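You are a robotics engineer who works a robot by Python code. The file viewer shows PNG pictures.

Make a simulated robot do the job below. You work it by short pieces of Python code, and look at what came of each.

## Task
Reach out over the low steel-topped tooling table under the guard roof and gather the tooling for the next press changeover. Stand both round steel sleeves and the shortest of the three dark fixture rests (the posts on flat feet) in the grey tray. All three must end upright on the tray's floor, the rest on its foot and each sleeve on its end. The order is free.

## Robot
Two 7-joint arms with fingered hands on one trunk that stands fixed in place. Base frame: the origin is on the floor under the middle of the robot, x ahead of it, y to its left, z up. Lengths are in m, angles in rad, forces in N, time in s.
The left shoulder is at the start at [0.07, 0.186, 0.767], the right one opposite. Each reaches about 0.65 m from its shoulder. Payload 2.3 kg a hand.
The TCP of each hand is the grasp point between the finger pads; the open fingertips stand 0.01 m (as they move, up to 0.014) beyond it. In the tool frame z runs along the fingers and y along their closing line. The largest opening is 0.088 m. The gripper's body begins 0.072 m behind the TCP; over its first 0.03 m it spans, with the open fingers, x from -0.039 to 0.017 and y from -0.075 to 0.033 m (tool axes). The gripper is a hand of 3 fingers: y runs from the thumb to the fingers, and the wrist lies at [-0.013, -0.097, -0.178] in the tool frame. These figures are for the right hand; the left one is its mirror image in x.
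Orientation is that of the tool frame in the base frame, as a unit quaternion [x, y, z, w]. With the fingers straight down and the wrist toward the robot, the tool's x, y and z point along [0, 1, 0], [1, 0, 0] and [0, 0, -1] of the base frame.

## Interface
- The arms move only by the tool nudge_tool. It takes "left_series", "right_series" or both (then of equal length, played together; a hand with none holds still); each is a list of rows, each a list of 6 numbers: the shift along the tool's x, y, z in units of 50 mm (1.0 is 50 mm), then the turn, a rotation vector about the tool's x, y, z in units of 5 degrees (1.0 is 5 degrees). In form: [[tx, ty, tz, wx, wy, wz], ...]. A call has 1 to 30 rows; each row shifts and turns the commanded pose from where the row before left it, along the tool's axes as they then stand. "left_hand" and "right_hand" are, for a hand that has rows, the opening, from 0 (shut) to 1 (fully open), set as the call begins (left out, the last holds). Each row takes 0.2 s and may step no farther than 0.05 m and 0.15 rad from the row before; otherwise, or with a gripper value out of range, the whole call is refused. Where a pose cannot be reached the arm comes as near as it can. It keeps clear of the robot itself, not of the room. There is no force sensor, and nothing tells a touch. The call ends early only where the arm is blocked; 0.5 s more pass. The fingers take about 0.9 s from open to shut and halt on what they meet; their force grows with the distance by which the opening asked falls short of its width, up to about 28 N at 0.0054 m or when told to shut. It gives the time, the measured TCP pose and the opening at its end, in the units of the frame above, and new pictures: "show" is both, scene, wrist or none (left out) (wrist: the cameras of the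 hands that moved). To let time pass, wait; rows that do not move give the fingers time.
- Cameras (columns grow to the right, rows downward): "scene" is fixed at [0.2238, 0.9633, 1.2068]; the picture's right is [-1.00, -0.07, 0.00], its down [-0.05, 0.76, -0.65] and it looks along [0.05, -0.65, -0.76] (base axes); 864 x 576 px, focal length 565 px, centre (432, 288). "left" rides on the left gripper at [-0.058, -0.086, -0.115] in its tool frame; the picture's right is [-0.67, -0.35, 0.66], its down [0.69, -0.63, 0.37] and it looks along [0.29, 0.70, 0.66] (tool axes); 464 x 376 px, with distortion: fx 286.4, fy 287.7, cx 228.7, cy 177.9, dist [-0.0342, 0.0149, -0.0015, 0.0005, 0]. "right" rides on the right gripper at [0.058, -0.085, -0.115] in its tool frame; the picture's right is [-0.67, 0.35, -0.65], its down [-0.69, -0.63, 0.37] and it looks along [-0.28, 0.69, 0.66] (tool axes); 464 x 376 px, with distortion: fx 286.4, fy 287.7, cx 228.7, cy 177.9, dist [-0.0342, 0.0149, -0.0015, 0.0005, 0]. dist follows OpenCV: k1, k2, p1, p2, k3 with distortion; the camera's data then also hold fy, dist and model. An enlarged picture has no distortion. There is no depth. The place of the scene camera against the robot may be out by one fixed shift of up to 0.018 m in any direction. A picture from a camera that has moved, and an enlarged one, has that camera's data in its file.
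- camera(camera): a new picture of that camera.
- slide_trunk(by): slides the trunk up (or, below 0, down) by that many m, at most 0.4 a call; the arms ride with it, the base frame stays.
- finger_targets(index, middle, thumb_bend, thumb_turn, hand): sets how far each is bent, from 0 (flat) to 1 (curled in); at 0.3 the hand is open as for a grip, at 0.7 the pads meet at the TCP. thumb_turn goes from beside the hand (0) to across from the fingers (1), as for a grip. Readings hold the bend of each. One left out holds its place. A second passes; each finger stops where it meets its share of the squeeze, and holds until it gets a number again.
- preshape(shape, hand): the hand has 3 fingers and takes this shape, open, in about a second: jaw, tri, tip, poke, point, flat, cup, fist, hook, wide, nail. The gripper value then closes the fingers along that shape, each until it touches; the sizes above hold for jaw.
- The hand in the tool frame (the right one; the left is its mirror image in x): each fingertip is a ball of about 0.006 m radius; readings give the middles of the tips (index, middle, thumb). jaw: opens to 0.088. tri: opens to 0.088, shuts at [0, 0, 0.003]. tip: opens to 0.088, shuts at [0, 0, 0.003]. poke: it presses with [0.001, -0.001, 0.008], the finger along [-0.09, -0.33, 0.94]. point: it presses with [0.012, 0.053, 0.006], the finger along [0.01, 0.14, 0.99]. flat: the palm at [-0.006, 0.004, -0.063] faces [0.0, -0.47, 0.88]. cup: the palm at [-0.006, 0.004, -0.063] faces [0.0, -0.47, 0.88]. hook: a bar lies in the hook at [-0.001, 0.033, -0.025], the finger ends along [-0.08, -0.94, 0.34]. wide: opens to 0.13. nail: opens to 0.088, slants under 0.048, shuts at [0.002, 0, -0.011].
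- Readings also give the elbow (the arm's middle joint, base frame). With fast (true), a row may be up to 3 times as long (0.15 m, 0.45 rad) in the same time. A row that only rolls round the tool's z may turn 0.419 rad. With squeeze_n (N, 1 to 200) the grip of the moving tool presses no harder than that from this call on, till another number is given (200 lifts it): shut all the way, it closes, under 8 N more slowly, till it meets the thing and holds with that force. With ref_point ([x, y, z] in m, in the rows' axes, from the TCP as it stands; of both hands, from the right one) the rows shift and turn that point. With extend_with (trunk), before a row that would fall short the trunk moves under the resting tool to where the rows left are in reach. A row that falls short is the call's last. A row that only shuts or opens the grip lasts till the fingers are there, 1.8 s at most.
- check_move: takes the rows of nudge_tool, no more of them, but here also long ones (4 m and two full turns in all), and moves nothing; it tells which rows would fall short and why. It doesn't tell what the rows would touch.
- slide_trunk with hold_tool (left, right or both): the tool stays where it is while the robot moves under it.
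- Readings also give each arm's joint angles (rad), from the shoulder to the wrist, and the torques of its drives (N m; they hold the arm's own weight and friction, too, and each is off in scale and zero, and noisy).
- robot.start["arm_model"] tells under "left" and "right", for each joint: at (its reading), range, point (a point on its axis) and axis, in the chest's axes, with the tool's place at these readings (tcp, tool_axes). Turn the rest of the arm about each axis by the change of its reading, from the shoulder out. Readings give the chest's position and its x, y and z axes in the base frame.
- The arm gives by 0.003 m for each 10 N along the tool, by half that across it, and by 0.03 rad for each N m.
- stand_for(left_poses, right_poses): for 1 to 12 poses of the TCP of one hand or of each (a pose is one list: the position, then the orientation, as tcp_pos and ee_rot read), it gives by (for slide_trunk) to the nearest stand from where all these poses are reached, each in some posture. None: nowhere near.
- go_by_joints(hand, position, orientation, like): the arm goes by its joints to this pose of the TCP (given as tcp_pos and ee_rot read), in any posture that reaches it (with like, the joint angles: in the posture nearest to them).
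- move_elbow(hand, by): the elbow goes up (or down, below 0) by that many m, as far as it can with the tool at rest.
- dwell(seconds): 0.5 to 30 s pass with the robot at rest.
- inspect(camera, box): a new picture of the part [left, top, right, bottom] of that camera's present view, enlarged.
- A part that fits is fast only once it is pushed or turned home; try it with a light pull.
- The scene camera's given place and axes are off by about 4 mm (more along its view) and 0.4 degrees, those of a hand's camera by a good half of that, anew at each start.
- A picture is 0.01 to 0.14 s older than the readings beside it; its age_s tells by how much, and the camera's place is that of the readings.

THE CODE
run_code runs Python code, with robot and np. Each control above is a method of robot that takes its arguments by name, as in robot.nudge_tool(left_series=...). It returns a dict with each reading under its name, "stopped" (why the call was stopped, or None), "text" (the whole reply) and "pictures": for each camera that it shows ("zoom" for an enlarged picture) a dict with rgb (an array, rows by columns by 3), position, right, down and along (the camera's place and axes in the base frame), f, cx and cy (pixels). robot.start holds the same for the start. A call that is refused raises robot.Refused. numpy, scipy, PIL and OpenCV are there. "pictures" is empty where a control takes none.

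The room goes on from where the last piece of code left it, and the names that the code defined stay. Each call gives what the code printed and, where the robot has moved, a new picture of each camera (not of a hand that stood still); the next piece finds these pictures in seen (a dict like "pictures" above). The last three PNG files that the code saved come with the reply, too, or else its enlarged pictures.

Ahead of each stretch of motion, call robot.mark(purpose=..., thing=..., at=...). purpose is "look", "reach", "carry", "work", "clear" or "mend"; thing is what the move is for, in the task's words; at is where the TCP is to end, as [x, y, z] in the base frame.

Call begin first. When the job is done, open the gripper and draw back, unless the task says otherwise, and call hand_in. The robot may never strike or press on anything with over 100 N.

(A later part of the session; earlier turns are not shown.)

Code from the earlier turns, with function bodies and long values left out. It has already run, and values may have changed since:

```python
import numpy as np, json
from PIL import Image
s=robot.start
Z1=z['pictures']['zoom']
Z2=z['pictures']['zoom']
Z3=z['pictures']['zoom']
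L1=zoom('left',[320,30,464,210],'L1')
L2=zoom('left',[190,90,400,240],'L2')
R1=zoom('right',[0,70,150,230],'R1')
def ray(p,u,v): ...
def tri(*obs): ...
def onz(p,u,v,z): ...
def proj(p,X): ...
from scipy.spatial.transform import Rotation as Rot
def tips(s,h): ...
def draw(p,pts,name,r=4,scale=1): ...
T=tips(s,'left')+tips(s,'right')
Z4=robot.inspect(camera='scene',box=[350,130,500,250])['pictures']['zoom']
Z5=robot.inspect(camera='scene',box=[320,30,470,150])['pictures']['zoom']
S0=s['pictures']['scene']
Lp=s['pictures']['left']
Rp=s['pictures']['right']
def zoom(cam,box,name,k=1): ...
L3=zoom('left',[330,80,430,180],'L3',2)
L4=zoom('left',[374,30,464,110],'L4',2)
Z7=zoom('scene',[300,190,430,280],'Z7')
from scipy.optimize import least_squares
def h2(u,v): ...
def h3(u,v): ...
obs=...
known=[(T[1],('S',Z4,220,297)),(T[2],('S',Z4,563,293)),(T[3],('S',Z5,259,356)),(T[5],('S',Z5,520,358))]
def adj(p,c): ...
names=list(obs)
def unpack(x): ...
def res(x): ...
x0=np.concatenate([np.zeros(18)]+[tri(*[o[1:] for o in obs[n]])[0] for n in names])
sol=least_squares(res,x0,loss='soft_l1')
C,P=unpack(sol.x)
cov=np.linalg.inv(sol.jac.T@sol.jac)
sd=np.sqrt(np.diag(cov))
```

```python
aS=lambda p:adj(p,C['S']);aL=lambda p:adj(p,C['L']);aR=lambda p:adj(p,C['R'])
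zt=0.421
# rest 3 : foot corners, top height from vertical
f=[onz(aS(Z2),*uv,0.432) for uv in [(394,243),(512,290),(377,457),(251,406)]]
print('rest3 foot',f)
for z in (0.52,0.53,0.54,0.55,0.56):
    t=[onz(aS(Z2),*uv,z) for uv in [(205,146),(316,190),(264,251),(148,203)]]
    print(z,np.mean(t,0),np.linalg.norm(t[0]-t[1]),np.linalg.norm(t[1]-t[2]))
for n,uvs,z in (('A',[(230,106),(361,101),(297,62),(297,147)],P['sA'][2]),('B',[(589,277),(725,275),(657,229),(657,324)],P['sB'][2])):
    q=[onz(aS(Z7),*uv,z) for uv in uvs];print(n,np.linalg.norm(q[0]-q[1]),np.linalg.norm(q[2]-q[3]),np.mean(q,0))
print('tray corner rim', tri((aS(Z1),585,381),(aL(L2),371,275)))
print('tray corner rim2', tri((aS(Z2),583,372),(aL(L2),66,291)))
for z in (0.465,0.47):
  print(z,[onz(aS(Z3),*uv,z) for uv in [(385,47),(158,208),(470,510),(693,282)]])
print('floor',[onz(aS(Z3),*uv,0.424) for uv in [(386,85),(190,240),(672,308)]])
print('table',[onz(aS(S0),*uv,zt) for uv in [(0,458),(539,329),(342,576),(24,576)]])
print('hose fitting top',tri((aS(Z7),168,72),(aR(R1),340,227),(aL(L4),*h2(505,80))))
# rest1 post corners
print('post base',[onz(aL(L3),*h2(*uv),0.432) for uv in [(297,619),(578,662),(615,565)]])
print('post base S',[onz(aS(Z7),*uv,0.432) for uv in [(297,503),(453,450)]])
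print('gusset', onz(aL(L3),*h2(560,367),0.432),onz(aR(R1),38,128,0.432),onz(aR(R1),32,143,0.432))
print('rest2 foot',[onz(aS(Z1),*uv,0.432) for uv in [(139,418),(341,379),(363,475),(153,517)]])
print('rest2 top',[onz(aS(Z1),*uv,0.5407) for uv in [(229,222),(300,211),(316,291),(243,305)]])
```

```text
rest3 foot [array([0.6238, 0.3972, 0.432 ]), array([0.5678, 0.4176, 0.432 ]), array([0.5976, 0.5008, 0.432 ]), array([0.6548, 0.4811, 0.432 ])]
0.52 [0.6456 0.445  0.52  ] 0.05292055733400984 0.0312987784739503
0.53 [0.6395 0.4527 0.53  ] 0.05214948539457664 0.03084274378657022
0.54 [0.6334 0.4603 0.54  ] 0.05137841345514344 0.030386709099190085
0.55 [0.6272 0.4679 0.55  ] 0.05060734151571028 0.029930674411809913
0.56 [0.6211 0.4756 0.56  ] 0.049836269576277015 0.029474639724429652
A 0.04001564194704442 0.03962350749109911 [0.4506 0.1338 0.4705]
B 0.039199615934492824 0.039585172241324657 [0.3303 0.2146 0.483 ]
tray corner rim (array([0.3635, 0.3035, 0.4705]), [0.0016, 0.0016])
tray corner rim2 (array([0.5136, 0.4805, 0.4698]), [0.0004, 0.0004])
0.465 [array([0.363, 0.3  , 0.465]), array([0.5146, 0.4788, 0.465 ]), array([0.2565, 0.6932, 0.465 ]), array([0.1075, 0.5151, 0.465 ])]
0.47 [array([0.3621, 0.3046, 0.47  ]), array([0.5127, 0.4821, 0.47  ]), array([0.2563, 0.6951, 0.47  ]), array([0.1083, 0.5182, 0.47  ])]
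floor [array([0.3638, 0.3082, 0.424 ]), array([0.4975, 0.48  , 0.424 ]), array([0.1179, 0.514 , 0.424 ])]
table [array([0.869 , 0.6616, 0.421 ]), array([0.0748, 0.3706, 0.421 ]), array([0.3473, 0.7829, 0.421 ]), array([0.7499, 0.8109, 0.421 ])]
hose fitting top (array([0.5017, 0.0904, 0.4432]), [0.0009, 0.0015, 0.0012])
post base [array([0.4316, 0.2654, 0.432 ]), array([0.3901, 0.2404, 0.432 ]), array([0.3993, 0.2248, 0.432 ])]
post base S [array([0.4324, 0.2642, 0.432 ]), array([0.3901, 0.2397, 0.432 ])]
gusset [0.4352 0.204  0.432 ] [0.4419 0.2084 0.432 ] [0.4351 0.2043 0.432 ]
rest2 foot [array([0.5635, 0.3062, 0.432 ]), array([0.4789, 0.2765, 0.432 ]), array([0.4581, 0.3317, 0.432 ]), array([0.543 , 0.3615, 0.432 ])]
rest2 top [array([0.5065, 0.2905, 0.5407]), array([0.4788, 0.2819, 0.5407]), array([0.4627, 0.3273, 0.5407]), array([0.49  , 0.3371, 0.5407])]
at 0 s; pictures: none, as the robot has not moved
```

```python
import cv2
def redpts(p):
    a=p['rgb'].astype(int);m=(a[...,0]>110)&(a[...,0]>1.7*a[...,1])&(a[...,0]>1.7*a[...,2])
    return m
mS=redpts(S0);mR=redpts(Rp)
cS=[(np.where(mS[v,300:400])[0].mean()+300,v) for v in range(0,203,1) if mS[v,300:400].sum()>2]
cR=[(u,np.where(mR[140:340,u])[0].mean()+140) for u in range(128,385,2) if mR[140:340,u].sum()>5]
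for uv in cR[::6]:
    best=min(((tri((aR(Rp),*uv),(aS(S0),*c))) for c in cS),key=lambda t:t[1][0])
    print(np.round(uv,0),best)
def quat(yaw):
    a=np.radians(yaw);y=np.array([np.cos(a),np.sin(a),0]);z=np.array([0,0,-1.]);x=np.cross(y,z)
    return Rot.from_matrix(np.column_stack([x,y,z]))
def rows_to(p0,R0,wps):
    rows=[];p=np.array(p0,float);R=R0
    for p1,R1_ in wps:
        d=R.inv().apply(np.array(p1)-p);w=(R.inv()*R1_).as_rotvec()
        rows.append([float(v) for v in list(d/0.05)+list(np.degrees(w)/5)]);p=np.array(p1,float);R=R1_
    return rows
p0=np.array(s['left_tcp_pos']);R0=Rot.from_quat(s['left_ee_rot'])
for name,w in {
 'rest':[((0.4167,0.243,0.57),-60),((0.4167,0.243,0.495),-60),((0.4167,0.243,0.57),-60),((0.36,0.48,0.57),-10),((0.36,0.48,0.498),-10)],
 'A90':[((0.40,0.25,0.58),-60),((0.4505,0.1336,0.51),-90),((0.4505,0.1336,0.46),-90)],
 'A30':[((0.40,0.25,0.58),-30),((0.4505,0.1336,0.51),-30),((0.4505,0.1336,0.46),-30)],
 'B':[((0.33,0.214,0.54),-30),((0.33,0.214,0.47),-30),((0.33,0.214,0.54),-30),((0.25,0.49,0.54),0),((0.25,0.49,0.47),0)]}.items():
    r=robot.check_move(left_series=rows_to(p0,R0,[(a,quat(b)) for a,b in w]))
    print(name,r['text'])
print(r)
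```

```text
[172. 168.] (array([0.4795, 0.0583, 0.5283]), [0.0, 0.0])
[184. 176.] (array([0.4691, 0.047 , 0.5444]), [0.0001, 0.0001])
[196. 184.] (array([0.4654, 0.0339, 0.5517]), [0.0, 0.0])
[208. 194.] (array([0.4543, 0.0234, 0.566 ]), [0.0001, 0.0001])
[220. 204.] (array([0.4479, 0.0121, 0.5748]), [0.0002, 0.0002])
[232. 214.] (array([ 0.4474, -0.0016,  0.5774]), [0.0002, 0.0002])
[244. 224.] (array([ 0.44  , -0.0111,  0.5874]), [0.0002, 0.0002])
rest every row is in reach
left fingertips at the last pose, as now bent (base frame): [[0.407, 0.466, 0.497], [0.41, 0.48, 0.496], [0.31, 0.488, 0.498]]
A90 every row is in reach
left fingertips at the last pose, as now bent (base frame): [[0.445, 0.084, 0.459], [0.459, 0.083, 0.458], [0.45, 0.183, 0.46]]
A30 every row is in reach
left fingertips at the last pose, as now bent (base frame): [[0.49, 0.104, 0.459], [0.498, 0.116, 0.458], [0.407, 0.158, 0.46]]
B every row is in reach
left fingertips at the last pose, as now bent (base frame): [[0.299, 0.485, 0.469], [0.3, 0.499, 0.468], [0.2, 0.49, 0.47]]
{'stopped': None, 'text': 'every row is in reach\nleft fingertips at the last pose, as now bent (base frame): [[0.299, 0.485, 0.469], [0.3, 0.499, 0.468], [0.2, 0.49, 0.47]]', 'every row is in reach': '', 'left fingertips at the last pose, as now bent (base frame)': [[0.299, 0.485, 0.469], [0.3, 0.499, 0.468], [0.2, 0.49, 0.47]], 'pictures': {}}
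at 0 s; pictures: scene
```

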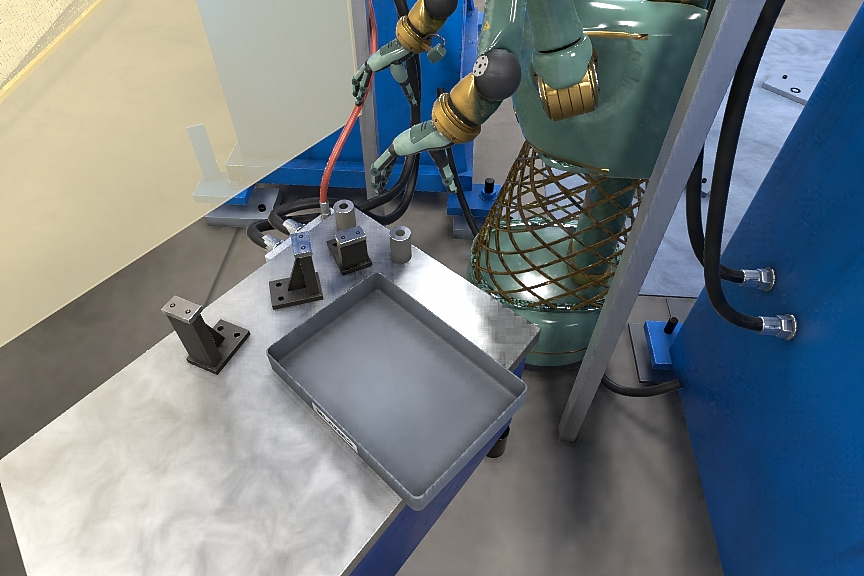

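```python
from scipy.interpolate import PchipInterpolator
# tray frame from rim
c1,c2,c3,c4=[onz(aS(Z3),*uv,0.47) for uv in [(385,47),(158,208),(470,510),(693,282)]]
U=(c2-c1)+(c3-c4);U/=np.linalg.norm(U);V=np.array([-U[1],U[0],0])
def TR(u,v,z=0.424): q=c1+u*U+v*V;q[2]=z;return q
def uv_(p): d=np.array(p)[:2]-c1[:2];return np.array([d@U[:2],d@V[:2]])
print(U,V,[uv_(c) for c in (c2,c3,c4)])
def footprint(p,yaw,z):
    R=quat(yaw);return [np.array([p[0],p[1],z])+R.apply([x,y,0]) for x,y in [(-.03,-.016),(.03,-.016),(.03,.074),(-.03,.074)]]
pR=TR(0.148,0.128);pB=TR(0.06,0.205);pA=TR(0.052,0.085)
print(pR,pB,pA,[uv_(q) for q in footprint(pR,-15,0.424)])
circ=lambda p,r=0.02:[np.array(p)+r*np.array([np.cos(a),np.sin(a),0]) for a in np.linspace(0,6.28,16)]
pts=footprint(pR,-15,0.424)+circ(pB)+circ(pA)+footprint((0.4167,0.243),-60,0.432)+[TR(u,v,0.47) for u in(0,0.235) for v in np.linspace(0,0.333,8)]+[TR(u,v,0.47) for u in np.linspace(0,0.235,6) for v in (0,0.333)]
draw(aS(Z3),pts,'plan',r=2)
def path(wps,vmax=0.035,wmax=7.0,v0=0.010,v1=0.008,acc=0.012):
    # wps: list of (x,y,z,yaw) starting at the commanded pose; gives a smooth list of poses, one a row
    W=np.array(wps,float);k=vmax/wmax
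    L=np.r_[0,np.cumsum([max(np.linalg.norm(b[:3]-a[:3]),abs(b[3]-a[3])*k) for a,b in zip(W,W[1:])])]
    f=PchipInterpolator(L,W);t=np.linspace(0,L[-1],800);Q=f(t)
    ds=np.maximum(np.linalg.norm(np.diff(Q[:,:3],axis=0),axis=1),np.abs(np.diff(Q[:,3]))*k);S=np.r_[0,np.cumsum(ds)]
    n=1
    while True:
        st=np.array([min(vmax,v0+acc*i,v1+acc*(n-1-i)) for i in range(n)])
        if st.sum()>=S[-1]-1e-9:break
        n+=1
    ss=np.cumsum(st)*S[-1]/st.sum()
    return f(np.interp(ss,S,t))
cmd=np.array([*s['left_tcp_pos'],0.0]);cmdR=Rot.from_quat(s['left_ee_rot'])
def mkrows(Q): return rows_to(cmd[:3],cmdR,[(q[:3],quat(q[3])) for q in Q])
def yawof(r):
    y=Rot.from_quat(r['left_ee_rot']).apply([0,1,0]);return np.degrees(np.arctan2(y[1],y[0]))
def rep(r):
    z=Rot.from_quat(r['left_ee_rot']).apply([0,0,1])
    print('t',r['t'],'stopped',r['stopped'],'tcp',r['left_tcp_pos'],'cmd',cmd,'yaw %.1f'%yawof(r),'z',z,'w',r['left_width'])
    print('  tips',r['left_fingertips'],'elbow',r['left_elbow'],'q',r['left_joint angles'],'tau',r['left_joint torques'],'chest',r['chest position'],'right',r['right_tcp_pos'])
def play(Q,**kw):
    global cmd,cmdR,last
    r=robot.nudge_tool(left_series=mkrows(Q),**kw);cmd=np.array(Q[-1],float);cmdR=quat(cmd[3]);last=r;rep(r);return r
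Q=path([cmd,(0.395,0.262,0.60,-50),(0.4167,0.243,0.545,-60)])
print(Q);print(robot.check_move(left_series=mkrows(Q))['text'])
```

```text
[ 0.6443  0.7648 -0.    ] [-0.7648  0.6443  0.    ] [array([ 0.2328, -0.0008]), array([0.2305, 0.3325]), array([-0.0001,  0.3317])]
[0.3595 0.5002 0.424 ] [0.2439 0.4825 0.424 ] [0.3305 0.3991 0.424 ] [array([0.114 , 0.1298]), array([0.1684, 0.1552]), array([0.2066, 0.0737]), array([0.1522, 0.0483])]
[[  0.2899   0.34     0.6943  -1.8615]
 [  0.2989   0.3339   0.6929  -5.9568]
 [  0.3127   0.3244   0.6881 -12.286 ]
 [  0.327    0.3143   0.6798 -18.8013]
 [  0.3412   0.304    0.6682 -25.3166]
 [  0.3554   0.2933   0.6535 -31.8319]
 [  0.3696   0.2824   0.6362 -38.3471]
 [  0.3838   0.2711   0.6166 -44.8624]
 [  0.398    0.2595   0.5949 -51.3777]
 [  0.4087   0.2502   0.5687 -56.3145]
 [  0.4144   0.2451   0.5518 -58.9538]
 [  0.4167   0.243    0.545  -60.    ]]
every row is in reach
left fingertips at the last pose, as now bent (base frame): [[0.436, 0.198, 0.544], [0.449, 0.204, 0.543], [0.391, 0.286, 0.545]]
at 0 s; pictures: scene, plan.png
```

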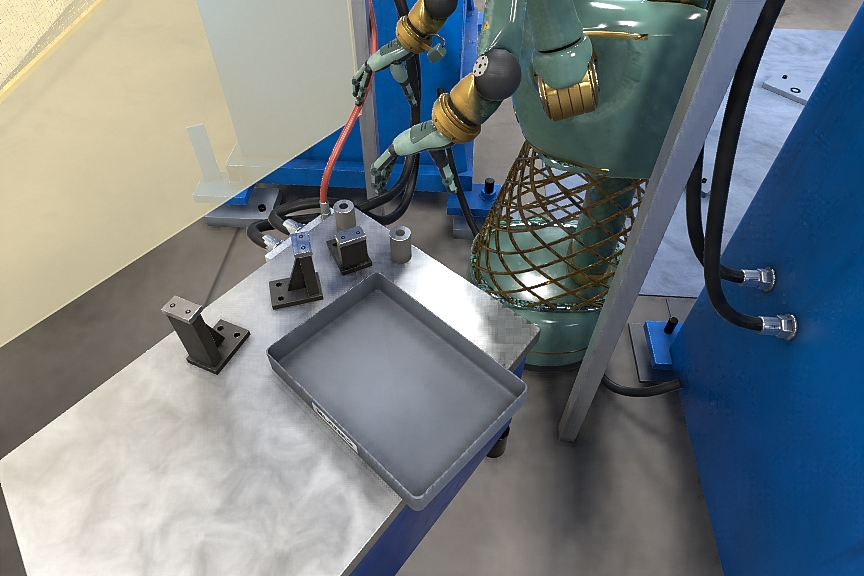

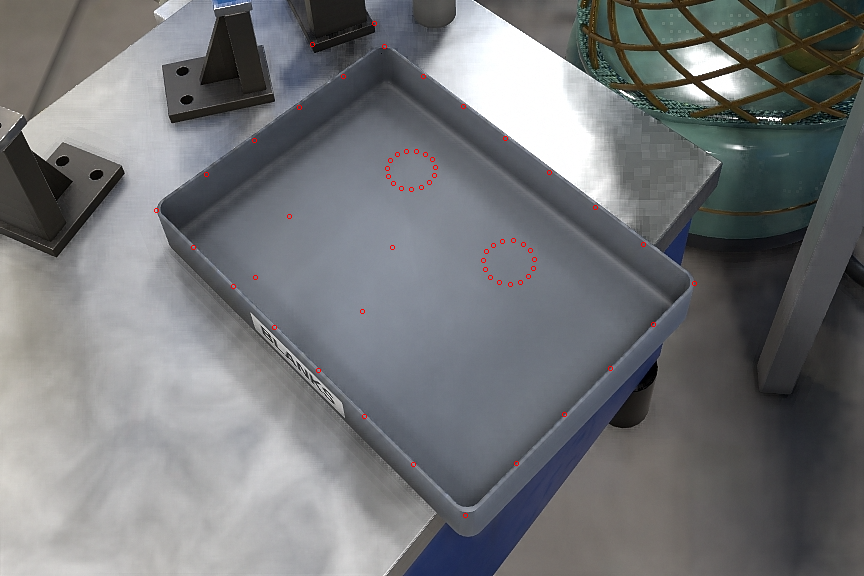

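```python
robot.mark(purpose='reach',thing='shortest fixture rest',at=[0.4167,0.243,0.497])
r=play(Q,left_hand=0.7,show='both')
Lq=r['pictures']['left'];Sq=r['pictures']['scene']
print({a:b for a,b in Lq.items() if a!='rgb'})
```

```text
t 3.5 stopped None tcp [0.4154, 0.243, 0.5454] cmd [  0.4167   0.243    0.545  -60.    ] yaw -59.7 z [-0.0014 -0.0025 -1.    ] w 0.0627
  tips [[-0.0048, 0.0353, 0.0044], [0.0091, 0.0368, 0.0031], [-0.0004, -0.0373, 0.003]] elbow [0.2751, 0.2132, 0.8719] q [2.126, 0.065, -0.586, 1.602, -1.772, 1.133, 0.73] tau [6.63, -1.35, -0.79, -1.23, 0.23, 0.3, 0.01] chest [0.0038, 0.0014, 0.7666] right [0.3698, 0.0414, 0.644]
{'position': array([0.3215, 0.2865, 0.6606]), 'right': array([-0.7551, -0.0377, -0.6546]), 'down': array([ 0.2749,  0.8882, -0.3684]), 'along': array([ 0.5951, -0.4581, -0.6603]), 'f': 286.4, 'cx': 228.7, 'cy': 177.9, 'fy': 287.7, 'dist': array([-0.0342,  0.0149, -0.0015,  0.0005,  0.    ]), 'model': 'radial', 'age_s': 0.037}
at 4 s; pictures: scene, left
```

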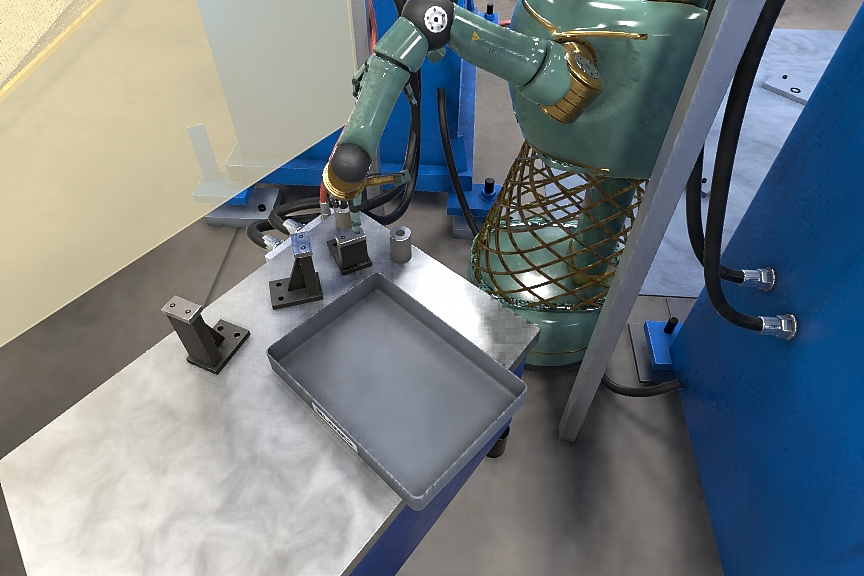

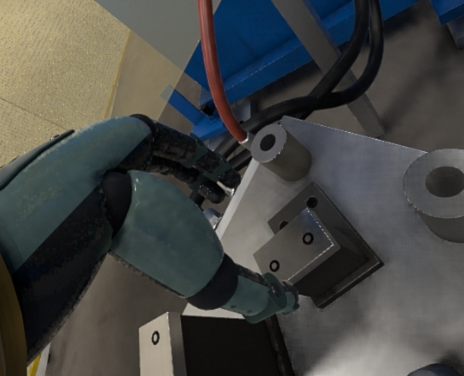

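```python
M1=zoom('left',[240,170,400,320],'M1',2)
M2=zoom('left',[230,100,330,190],'M2',2)
M3=zoom('left',[364,135,464,250],'M3',2)
```

```text
at 4 s; pictures: M1.png, M2.png, M3.png
```

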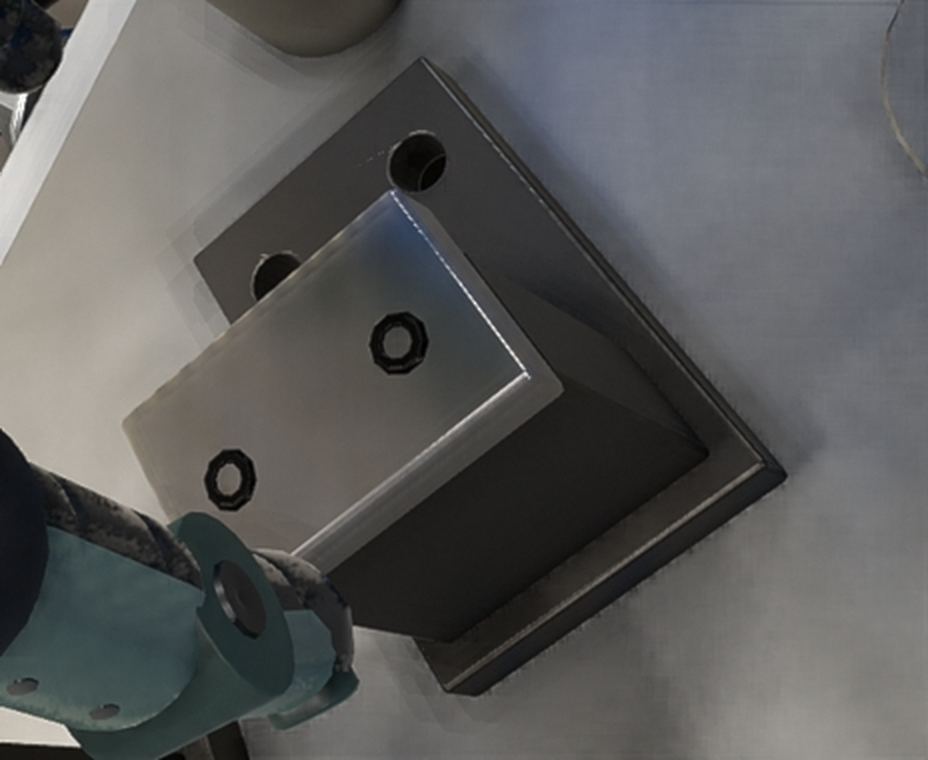

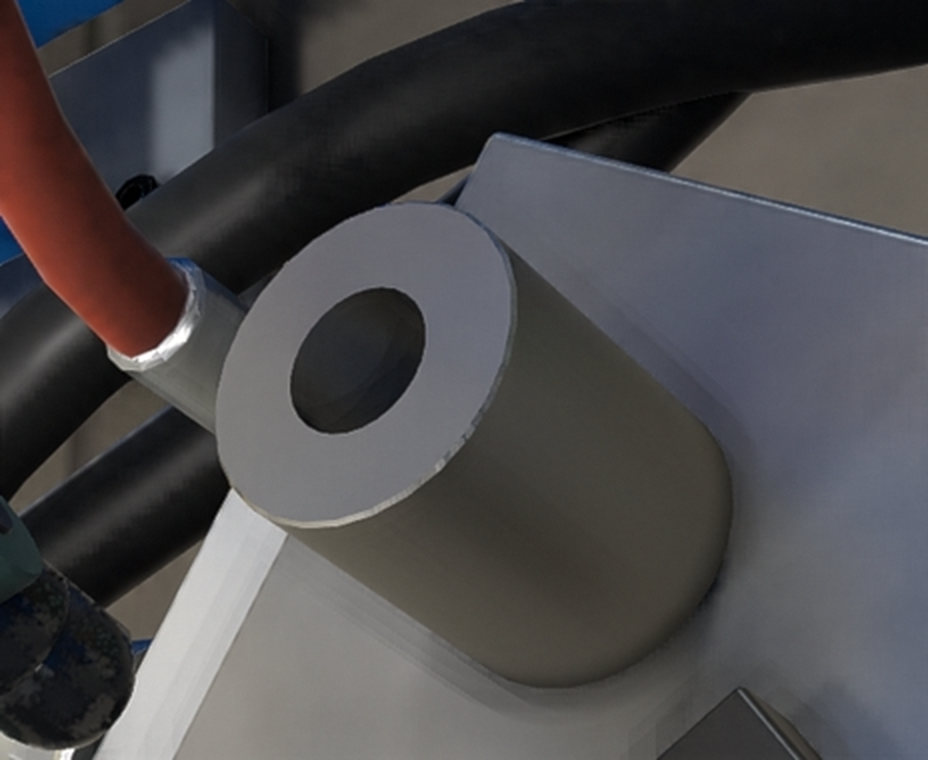

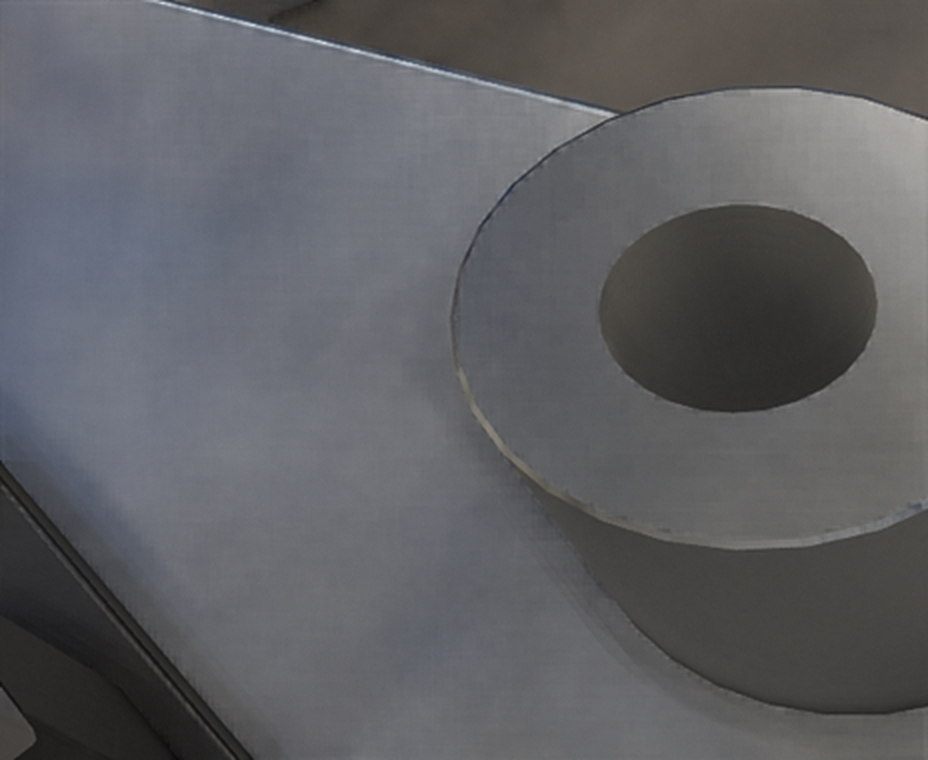

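```python
add={'sA':[('L',M2,*h2(358,360))],'sB':[('L',M3,*h2(737,308))],
'r1a':[('L',M1,*h2(231,480))],'r1b':[('L',M1,*h2(399,343))],'h1b':[('L',M1,*h2(417,161))],
'f1':[('L',M1,*h2(194,258))],'f2':[('L',M1,*h2(421,57))],'f3':[('L',M1,*h2(765,459))],'f4':[('L',M1,*h2(446,690))],'f3b':[('L',M1,*h2(787,479))],
't1':[('L',M1,*h2(121,424))],'t2':[('L',M1,*h2(392,190))],'t3':[('L',M1,*h2(528,375))],'tc':[('L',M2,*h2(496,133))]}
for n in add: obs[n]=obs[n]+add[n]
def adjc(p,c,e=np.zeros(6)):
    B=np.column_stack([p['right'],p['down'],p['along']])
    return adj(p,np.r_[B@c[:3]+e[:3],B@c[3:]+e[3:]])
def key(p): return tuple(np.round(p['position'],4))
def fit():
    global C,P,E,names
    names=list(obs);poses=sorted({key(o[1]) for n in names for o in obs[n] if o[0]!='S'});m=18+6*len(poses)
    def unp(x): return {'S':x[0:6],'L':x[6:12],'R':x[12:18]},dict(zip(poses,x[18:m].reshape(-1,6))),dict(zip(names,x[m:].reshape(-1,3)))
    def res(x):
        C,E,P=unp(x);r=[];cache={}
        def A(c,p):
            if id(p) not in cache: cache[id(p)]=adj(p,C['S']) if c=='S' else adjc(p,C[c],E[key(p)])
            return cache[id(p)]
        for n in names:
            for c,p,u,v in obs[n]: r+=list((proj(A(c,p),P[n])-[u,v])/max(1.0,p['f']/1000))
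        for X,(c,p,u,v) in known: r+=list((proj(A(c,p),X)-[u,v])/5)
        r+=list(C['S'][:3]/0.010)+list(C['S'][3:]/0.006)
        for c in 'LR': r+=list(C[c][:3]/0.002)+list(C[c][3:]/0.004)
        for e in E.values(): r+=list(e[:3]/0.0005)+list(e[3:]/0.002)
        for grp in (['h1a','h1b','f1','f2','f3','f4','h3a','h3b'],['r1a','r1b','t1','t2','t3','t4'],['f3b','f4b','tc'],['r2a','r2b'],['man','man2']):
            zs=np.array([P[n][2] for n in grp]); r+=list((zs-zs.mean())/0.0007)
        return np.array(r)
    x0=np.concatenate([np.zeros(m)]+[P[n] if n in P else tri(*[o[1:] for o in obs[n]])[0] for n in names])
    sol=least_squares(res,x0,loss='soft_l1',x_scale=0.01);C,E,P=unp(sol.x)
    sd=np.sqrt(np.diag(np.linalg.inv(sol.jac.T@sol.jac)));print(sol.cost,C,E)
    for i,n in enumerate(names): print(n,P[n],sd[m+3*i:m+3+3*i])
fit()
aS=lambda p:adj(p,C['S']);aL=lambda p:adjc(p,C['L'],E.get(key(p),np.zeros(6)));aR=lambda p:adjc(p,C['R'],E.get(key(p),np.zeros(6)))
cap=np.mean([P[n] for n in('t1','t2','t3','t4')],0);d=P['f1']-P['f2']+P['f4']-P['f3'];print('cap',cap,np.degrees(np.arctan2(d[1],d[0]))-90)
M4=robot.inspect(camera='left',box=[170,140,330,330])['pictures']['zoom']
draw(aL(M4),tips(last,'left'),'M4',r=3,scale=2)
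```

```text
13.80815336889131 {'S': array([ 0.0014,  0.0026, -0.0033, -0.0031,  0.0059, -0.0033]), 'L': array([-0.0035,  0.0002,  0.0039, -0.0059, -0.0009, -0.001 ]), 'R': array([ 0.0007, -0.0011,  0.0023,  0.0019,  0.0079, -0.0011])} {(np.float64(0.2009), np.float64(0.2839), np.float64(0.8089)): array([ 0.    ,  0.0002,  0.0002, -0.    , -0.0003,  0.0009]), (np.float64(0.284), np.float64(0.0986), np.float64(0.7572)): array([ 0.0001, -0.    , -0.    , -0.0006, -0.0009,  0.0001]), (np.float64(0.3215), np.float64(0.2865), np.float64(0.6606)): array([ 0.    , -0.0001, -0.0002,  0.0007,  0.0001, -0.    ])}
sA [0.4494 0.1339 0.4719] [0.0014 0.0014 0.002 ]
sB [0.3298 0.2145 0.4844] [0.001  0.001  0.0019]
r1a [0.4274 0.2517 0.5014] [0.0014 0.0011 0.0019]
r1b [0.4031 0.2378 0.5014] [0.0012 0.0011 0.0019]
h1a [0.4587 0.2027 0.4336] [0.0016 0.0014 0.0022]
h1b [0.4291 0.1858 0.4338] [0.0014 0.0013 0.0022]
f1 [0.4777 0.1948 0.4335] [0.0017 0.0014 0.0022]
f2 [0.4266 0.1655 0.4333] [0.0014 0.0014 0.0022]
f3 [0.382  0.2422 0.4335] [0.0012 0.0012 0.0022]
f4 [0.4333 0.2718 0.4335] [0.0015 0.0013 0.0022]
f3b [0.3824 0.2427 0.4221] [0.0013 0.0012 0.0023]
f4b [0.4335 0.2719 0.422 ] [0.0016 0.0013 0.0023]
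t1 [0.4447 0.2427 0.5012] [0.0014 0.0012 0.0019]
t2 [0.4023 0.2183 0.5013] [0.0012 0.0011 0.0018]
t3 [0.388  0.2435 0.5011] [0.0012 0.0011 0.0019]
t4 [0.4305 0.2675 0.5011] [0.0014 0.0012 0.0019]
r2a [0.4871 0.2948 0.5414] [0.0017 0.0014 0.0019]
r2b [0.4773 0.3214 0.5415] [0.0016 0.0014 0.0019]
h3a [0.6171 0.416  0.4336] [0.0027 0.0021 0.0023]
h3b [0.585  0.4272 0.4335] [0.0025 0.002  0.0023]
tc [0.4582 0.0658 0.4219] [0.0016 0.0018 0.0023]
man [0.6038 0.2063 0.3961] [0.0026 0.0018 0.0028]
man2 [0.5008 0.0549 0.3959] [0.002  0.0021 0.0028]
bolt [ 0.8261 -0.3157  0.0568] [0.0089 0.0119 0.0124]
cap [0.4164 0.243  0.5012] -60.09332055552622
at 4 s; pictures: M4.png
```

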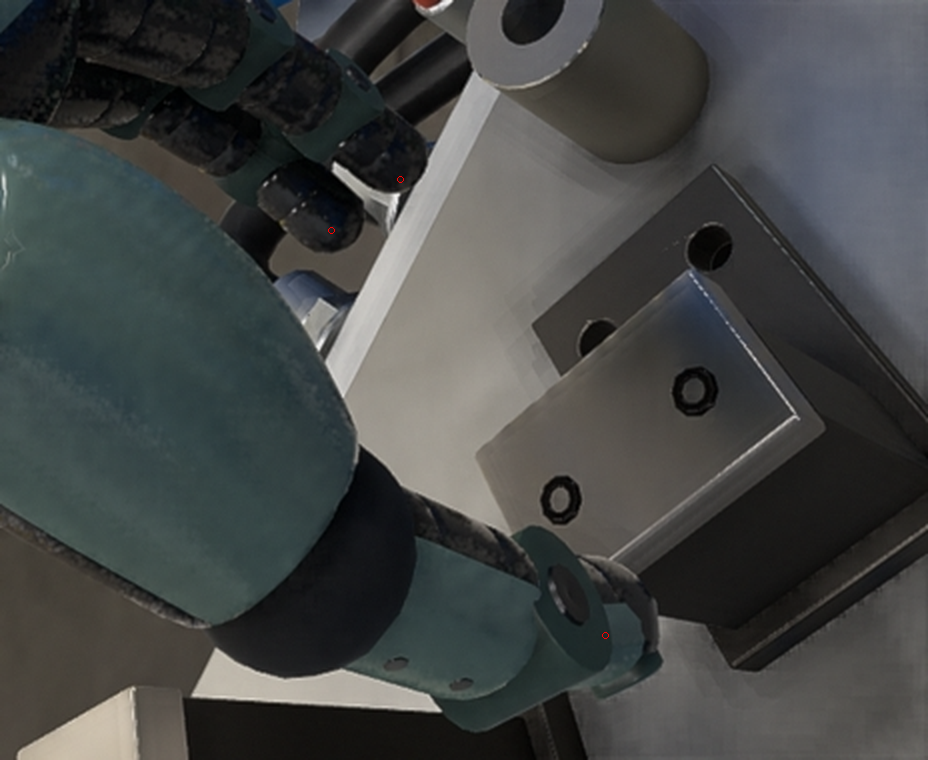

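```python
r=play(path([cmd,(0.4167,0.243,0.4965,-60)],vmax=0.02,v0=0.012,v1=0.006))
r=robot.nudge_tool(left_series=[[0]*6],left_hand=0.0,show='both');last=r;rep(r);print(r['left_bend'])
G1=zoom('left',[170,130,370,340],'G1',2)
G2=zoom('scene',[290,190,420,290],'G2')
```

```text
t 4.7 stopped None tcp [0.4159, 0.2439, 0.4967] cmd [  0.4167   0.243    0.4965 -60.    ] yaw -59.7 z [-0.0014 -0.0025 -1.    ] w 0.0627
  tips [[-0.0048, 0.0353, 0.0044], [0.0091, 0.0368, 0.0031], [-0.0004, -0.0373, 0.003]] elbow [0.2838, 0.222, 0.8344] q [1.97, 0.115, -0.524, 1.527, -1.696, 1.073, 0.648] tau [6.28, -0.4, -0.57, -1.3, 0.24, 0.3, 0.02] chest [0.0039, 0.0015, 0.7666] right [0.3698, 0.0414, 0.644]
t 7.0 stopped None tcp [0.4159, 0.2437, 0.4966] cmd [  0.4167   0.243    0.4965 -60.    ] yaw -59.9 z [-0.0014 -0.0025 -1.    ] w 0.0206
  tips [[-0.0029, 0.016, 0.0024], [0.0086, 0.0167, 0.0032], [-0.0007, -0.0206, 0.0024]] elbow [0.2858, 0.2223, 0.8339] q [1.969, 0.117, -0.524, 1.524, -1.696, 1.075, 0.648] tau [6.46, -0.28, -1.55, -1.8, 0.27, 0.05, 0.09] chest [0.0037, 0.0011, 0.7666] right [0.3698, 0.0413, 0.6441]
[0.61, 0.6, 0.57, 1.0]
at 7 s; pictures: scene, left, G1.png, G2.png
```

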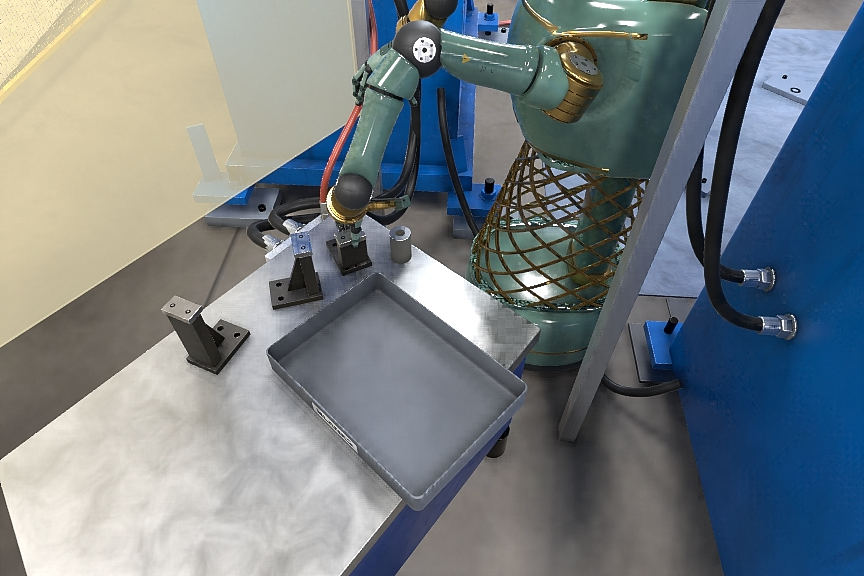

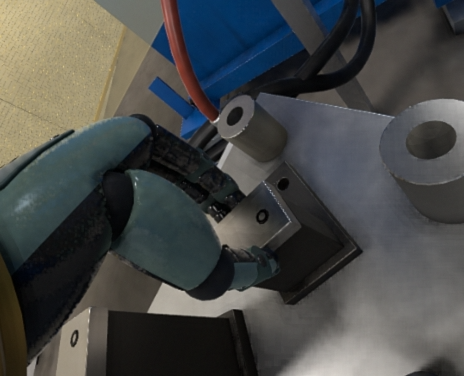

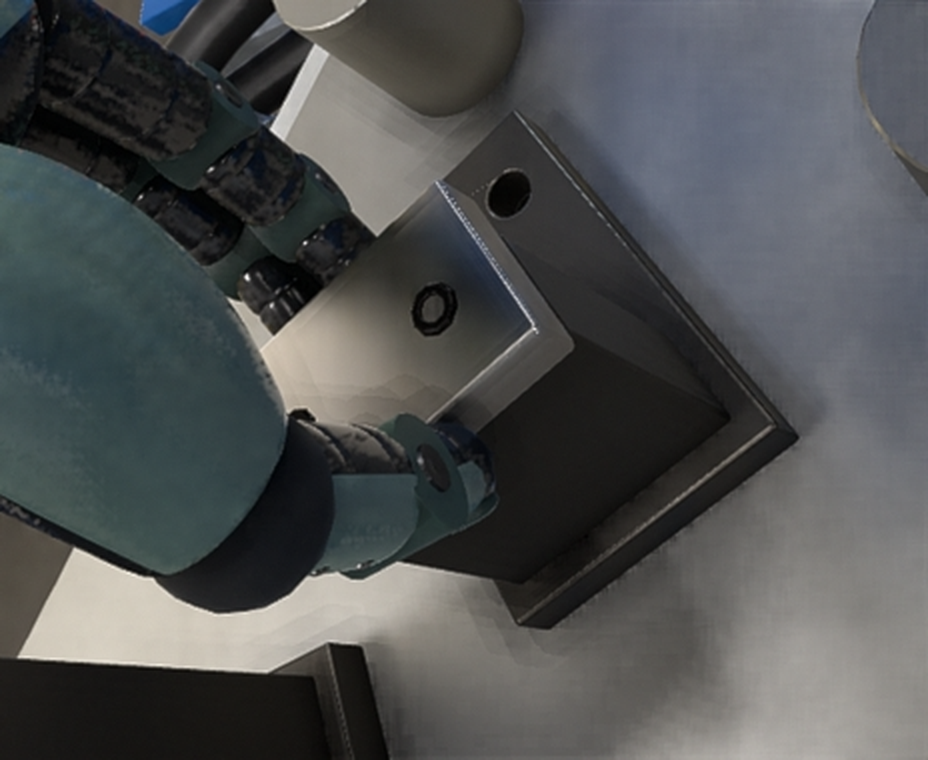

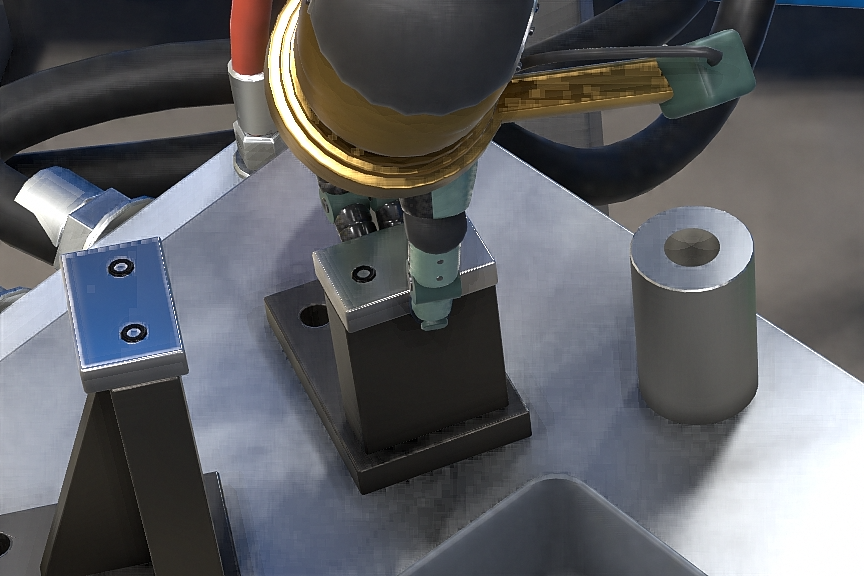

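```python
grip_r=last
robot.mark(purpose='carry',thing='shortest fixture rest',at=[float(pR[0]),float(pR[1]),0.499])
r=play(path([cmd,(0.4167,0.243,0.53,-60),(0.412,0.247,0.572,-60)],vmax=0.02,v0=0.005,v1=0.010,acc=0.007),show='both');print(r['left_bend'])
H1=zoom('left',[170,130,370,340],'H1',2)
H2=zoom('scene',[290,170,420,270],'H2')
```

```text
t 8.7 stopped None tcp [0.4104, 0.2467, 0.5753] cmd [  0.412   0.247   0.572 -60.   ] yaw -59.7 z [-0.0019 -0.0005 -1.    ] w 0.0192
  tips [[-0.0004, 0.0157, 0.0038], [0.0093, 0.0155, 0.0029], [-0.0045, -0.0202, 0.0014]] elbow [0.2628, 0.2066, 0.8913] q [2.218, 0.031, -0.641, 1.646, -1.819, 1.19, 0.771] tau [9.42, -0.88, -1.06, -3.13, 1.0, 1.18, 0.15] chest [0.0053, 0.0027, 0.7676] right [0.3702, 0.0422, 0.644]
[0.6, 0.62, 0.57, 0.99]
at 9 s; pictures: scene, left, H1.png, H2.png
```

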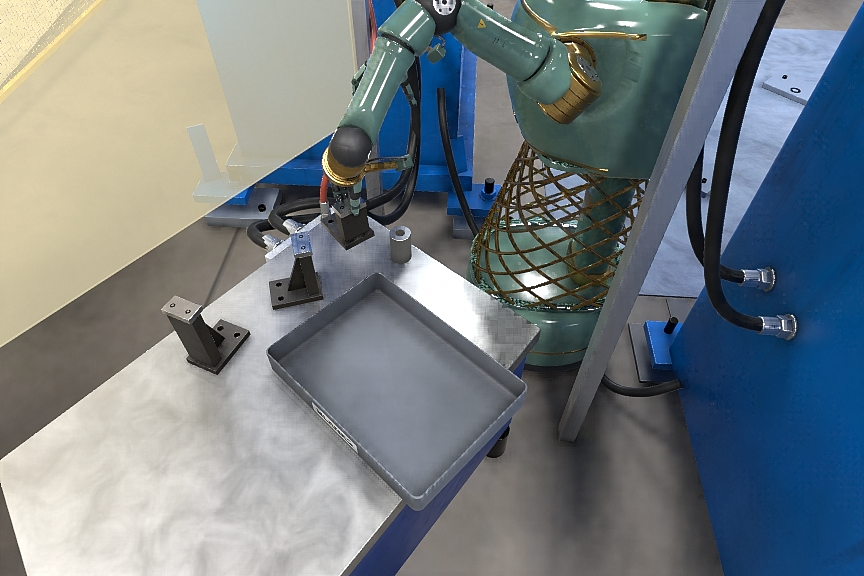

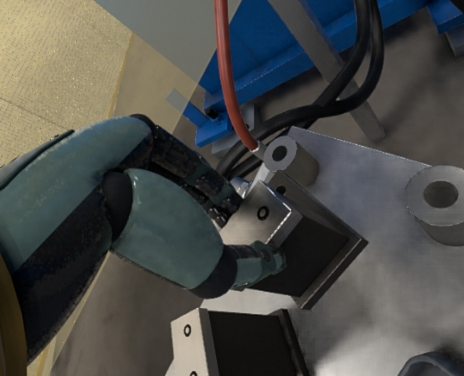

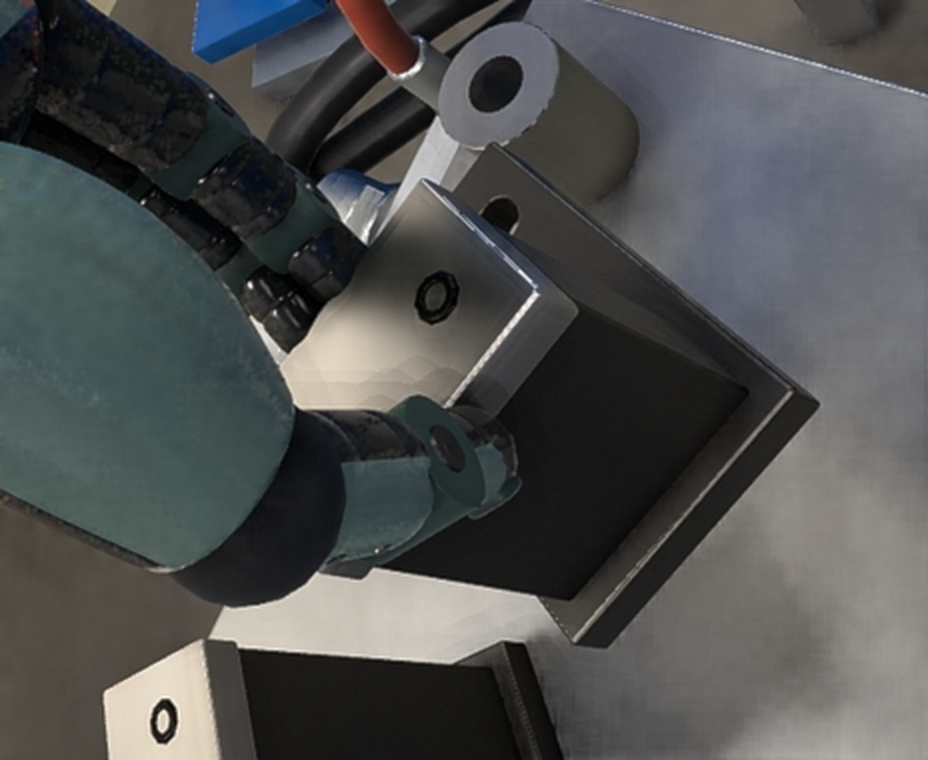

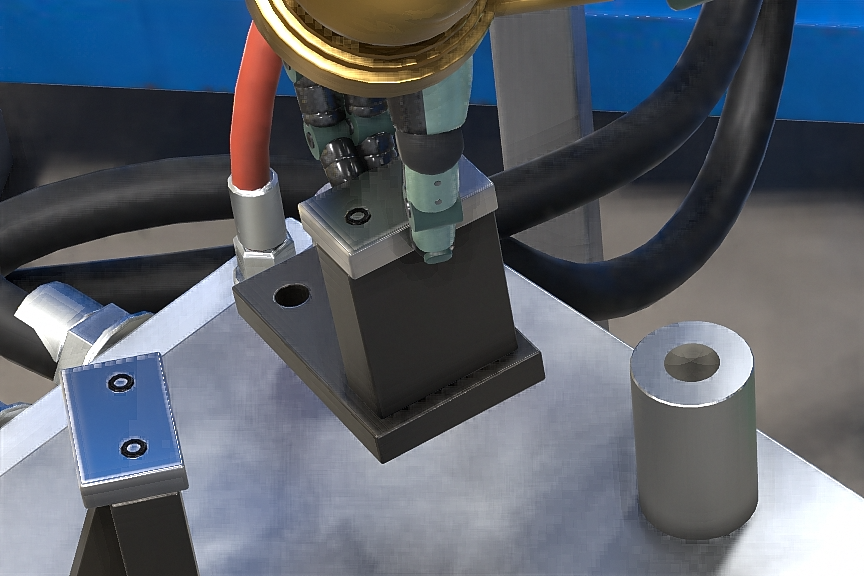

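```python
Rr0=quat(-60.1);model={n:Rr0.inv().apply(P[n]-cap) for n in ['r1a','r1b','h1a','h1b','f1','f2','f3','f4','f3b','f4b','t1','t2','t3','t4']}
print(model)
def pose_fit(ob,p0,R0):
    def res(x):
        R=Rot.from_rotvec(x[3:])*R0
        return np.concatenate([(proj(p,p0+x[:3]+R.apply(model[n]))-[u,v])/max(1,p['f']/1000) for n,p,u,v in ob])
    so=least_squares(res,np.zeros(6),loss='soft_l1',x_scale=0.01);print('res',np.round(so.fun,1))
    return p0+so.x[:3],Rot.from_rotvec(so.x[3:])*R0
def report_rest(p,R,r):
    Rt=Rot.from_quat(r['left_ee_rot']);pt=np.array(r['left_tcp_pos'])
    print('cap world',p,'cap in tool',Rt.inv().apply(p-pt),'rot in tool deg',np.degrees((Rt.inv()*R).as_rotvec()),'down axis',R.apply([0,0,1]))
    print('tips in rest frame',[R.inv().apply(t-p) for t in tips(r,'left')])
    print('foot bottom corners',[p+R.apply([x,y,0.0792]) for x,y in [(-.03,-.016),(.03,-.016),(.03,.073),(-.03,.073)]])
a=aL(G1);b=aS(G2)
pg,Rg=pose_fit([('r1b',a,*h2(434,308)),('t2',a,*h2(440,180)),('t3',a,*h2(537,330)),('f2',a,*h2(514,111)),('f3',a,*h2(776,420)),('f4',a,*h2(520,625)),('h1b',a,*h2(508,193)),('r1a',b,364,274),('t1',b,313,251),('t4',b,345,315),('f1',b,264,297),('f4b',b,362,494),('f3b',b,531,435)],cap,Rr0)
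report_rest(pg,Rg,grip_r)
a=aL(H1);b=aS(H2)
ph,Rh=pose_fit([('r1b',a,*h2(437,297)),('t2',a,*h2(423,179)),('t3',a,*h2(537,290)),('f2',a,*h2(494,143)),('f3',a,*h2(794,387)),('f4',a,*h2(576,643)),('f3b',a,*h2(819,403)),('r1a',b,358,216),('t1',b,298,205),('t4',b,351,253),('f1',b,233,286),('f4b',b,384,464),('f3b',b,544,376),('h1a',b,292,296)],cap+[0,0,.075],Rr0)
report_rest(ph,Rh,last)
H3=zoom('left',[190,170,290,260],'H3',2)
H4=zoom('scene',[325,190,375,225],'H4')
H5=zoom('right',[0,0,200,200],'H5',2)
```

```text
{'r1a': array([ 0.0139, -0.0021, -0.0002]), 'r1b': array([-0.0141, -0.0021, -0.0002]), 'h1a': array([0.0166, 0.0561, 0.0676]), 'h1b': array([-0.0175,  0.0559,  0.0674]), 'f1': array([0.0291, 0.0724, 0.0677]), 'f2': array([-0.0298,  0.0723,  0.0678]), 'f3': array([-0.0302, -0.0164,  0.0677]), 'f4': array([ 0.0291, -0.0165,  0.0677]), 'f3b': array([-0.0296, -0.0167,  0.0791]), 'f4b': array([ 0.0292, -0.0165,  0.0791]), 't1': array([ 0.0244,  0.0144, -0.    ]), 't2': array([-0.0246,  0.0144, -0.0002]), 't3': array([-0.0244, -0.0145,  0.0001]), 't4': array([ 0.0245, -0.0142,  0.0001])}
res [ 0.4  0.7 -2.   0.1  0.2 -1.  -0.2 -0.3  0.3  0.5 -0.8 -0.7  0.2  0.2
  0.1  0.6  0.1  0.9  0.3 -0.8  0.2  0.   0.4  0.5  0.2  0.4]
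cap world [0.4164 0.2432 0.5008] cap in tool [ 0.0002  0.0007 -0.0042] rot in tool deg [-0.0281  0.1359 -0.6064] down axis [ 0.0009 -0.0017 -1.    ]
tips in rest frame [array([-0.0033,  0.0153,  0.0066]), array([0.0082, 0.0161, 0.0074]), array([-0.0007, -0.0213,  0.0066])]
foot bottom corners [array([0.3825, 0.2415, 0.4216]), array([0.4341, 0.2722, 0.4216]), array([0.4796, 0.1957, 0.4217]), array([0.428 , 0.165 , 0.4218])]
res [ 0.  -0.3 -0.9 -0.3  0.4  0.1 -1.1  0.1  0.1 -0.4 -1.  -0.3  0.5  0.8
  0.2  0.6  0.4  0.2 -0.7  0.6  0.5  0.6  0.2  0.1  0.8  0.9  0.7  0.2]
cap world [0.4104 0.2465 0.5763] cap in tool [-0.0001  0.0002 -0.001 ] rot in tool deg [  2.6839  -2.2806 -10.4702] down axis [-0.0614  0.0145 -0.998 ]
tips in rest frame [array([-0.0029,  0.0154,  0.0041]), array([0.0066, 0.0169, 0.0028]), array([-0.0005, -0.0207,  0.0034])]
foot bottom corners [array([0.3724, 0.2401, 0.4992]), array([0.4178, 0.2793, 0.4969]), array([0.4757, 0.2119, 0.4924]), array([0.4303, 0.1727, 0.4946])]
at 9 s; pictures: H3.png, H4.png, H5.png
```

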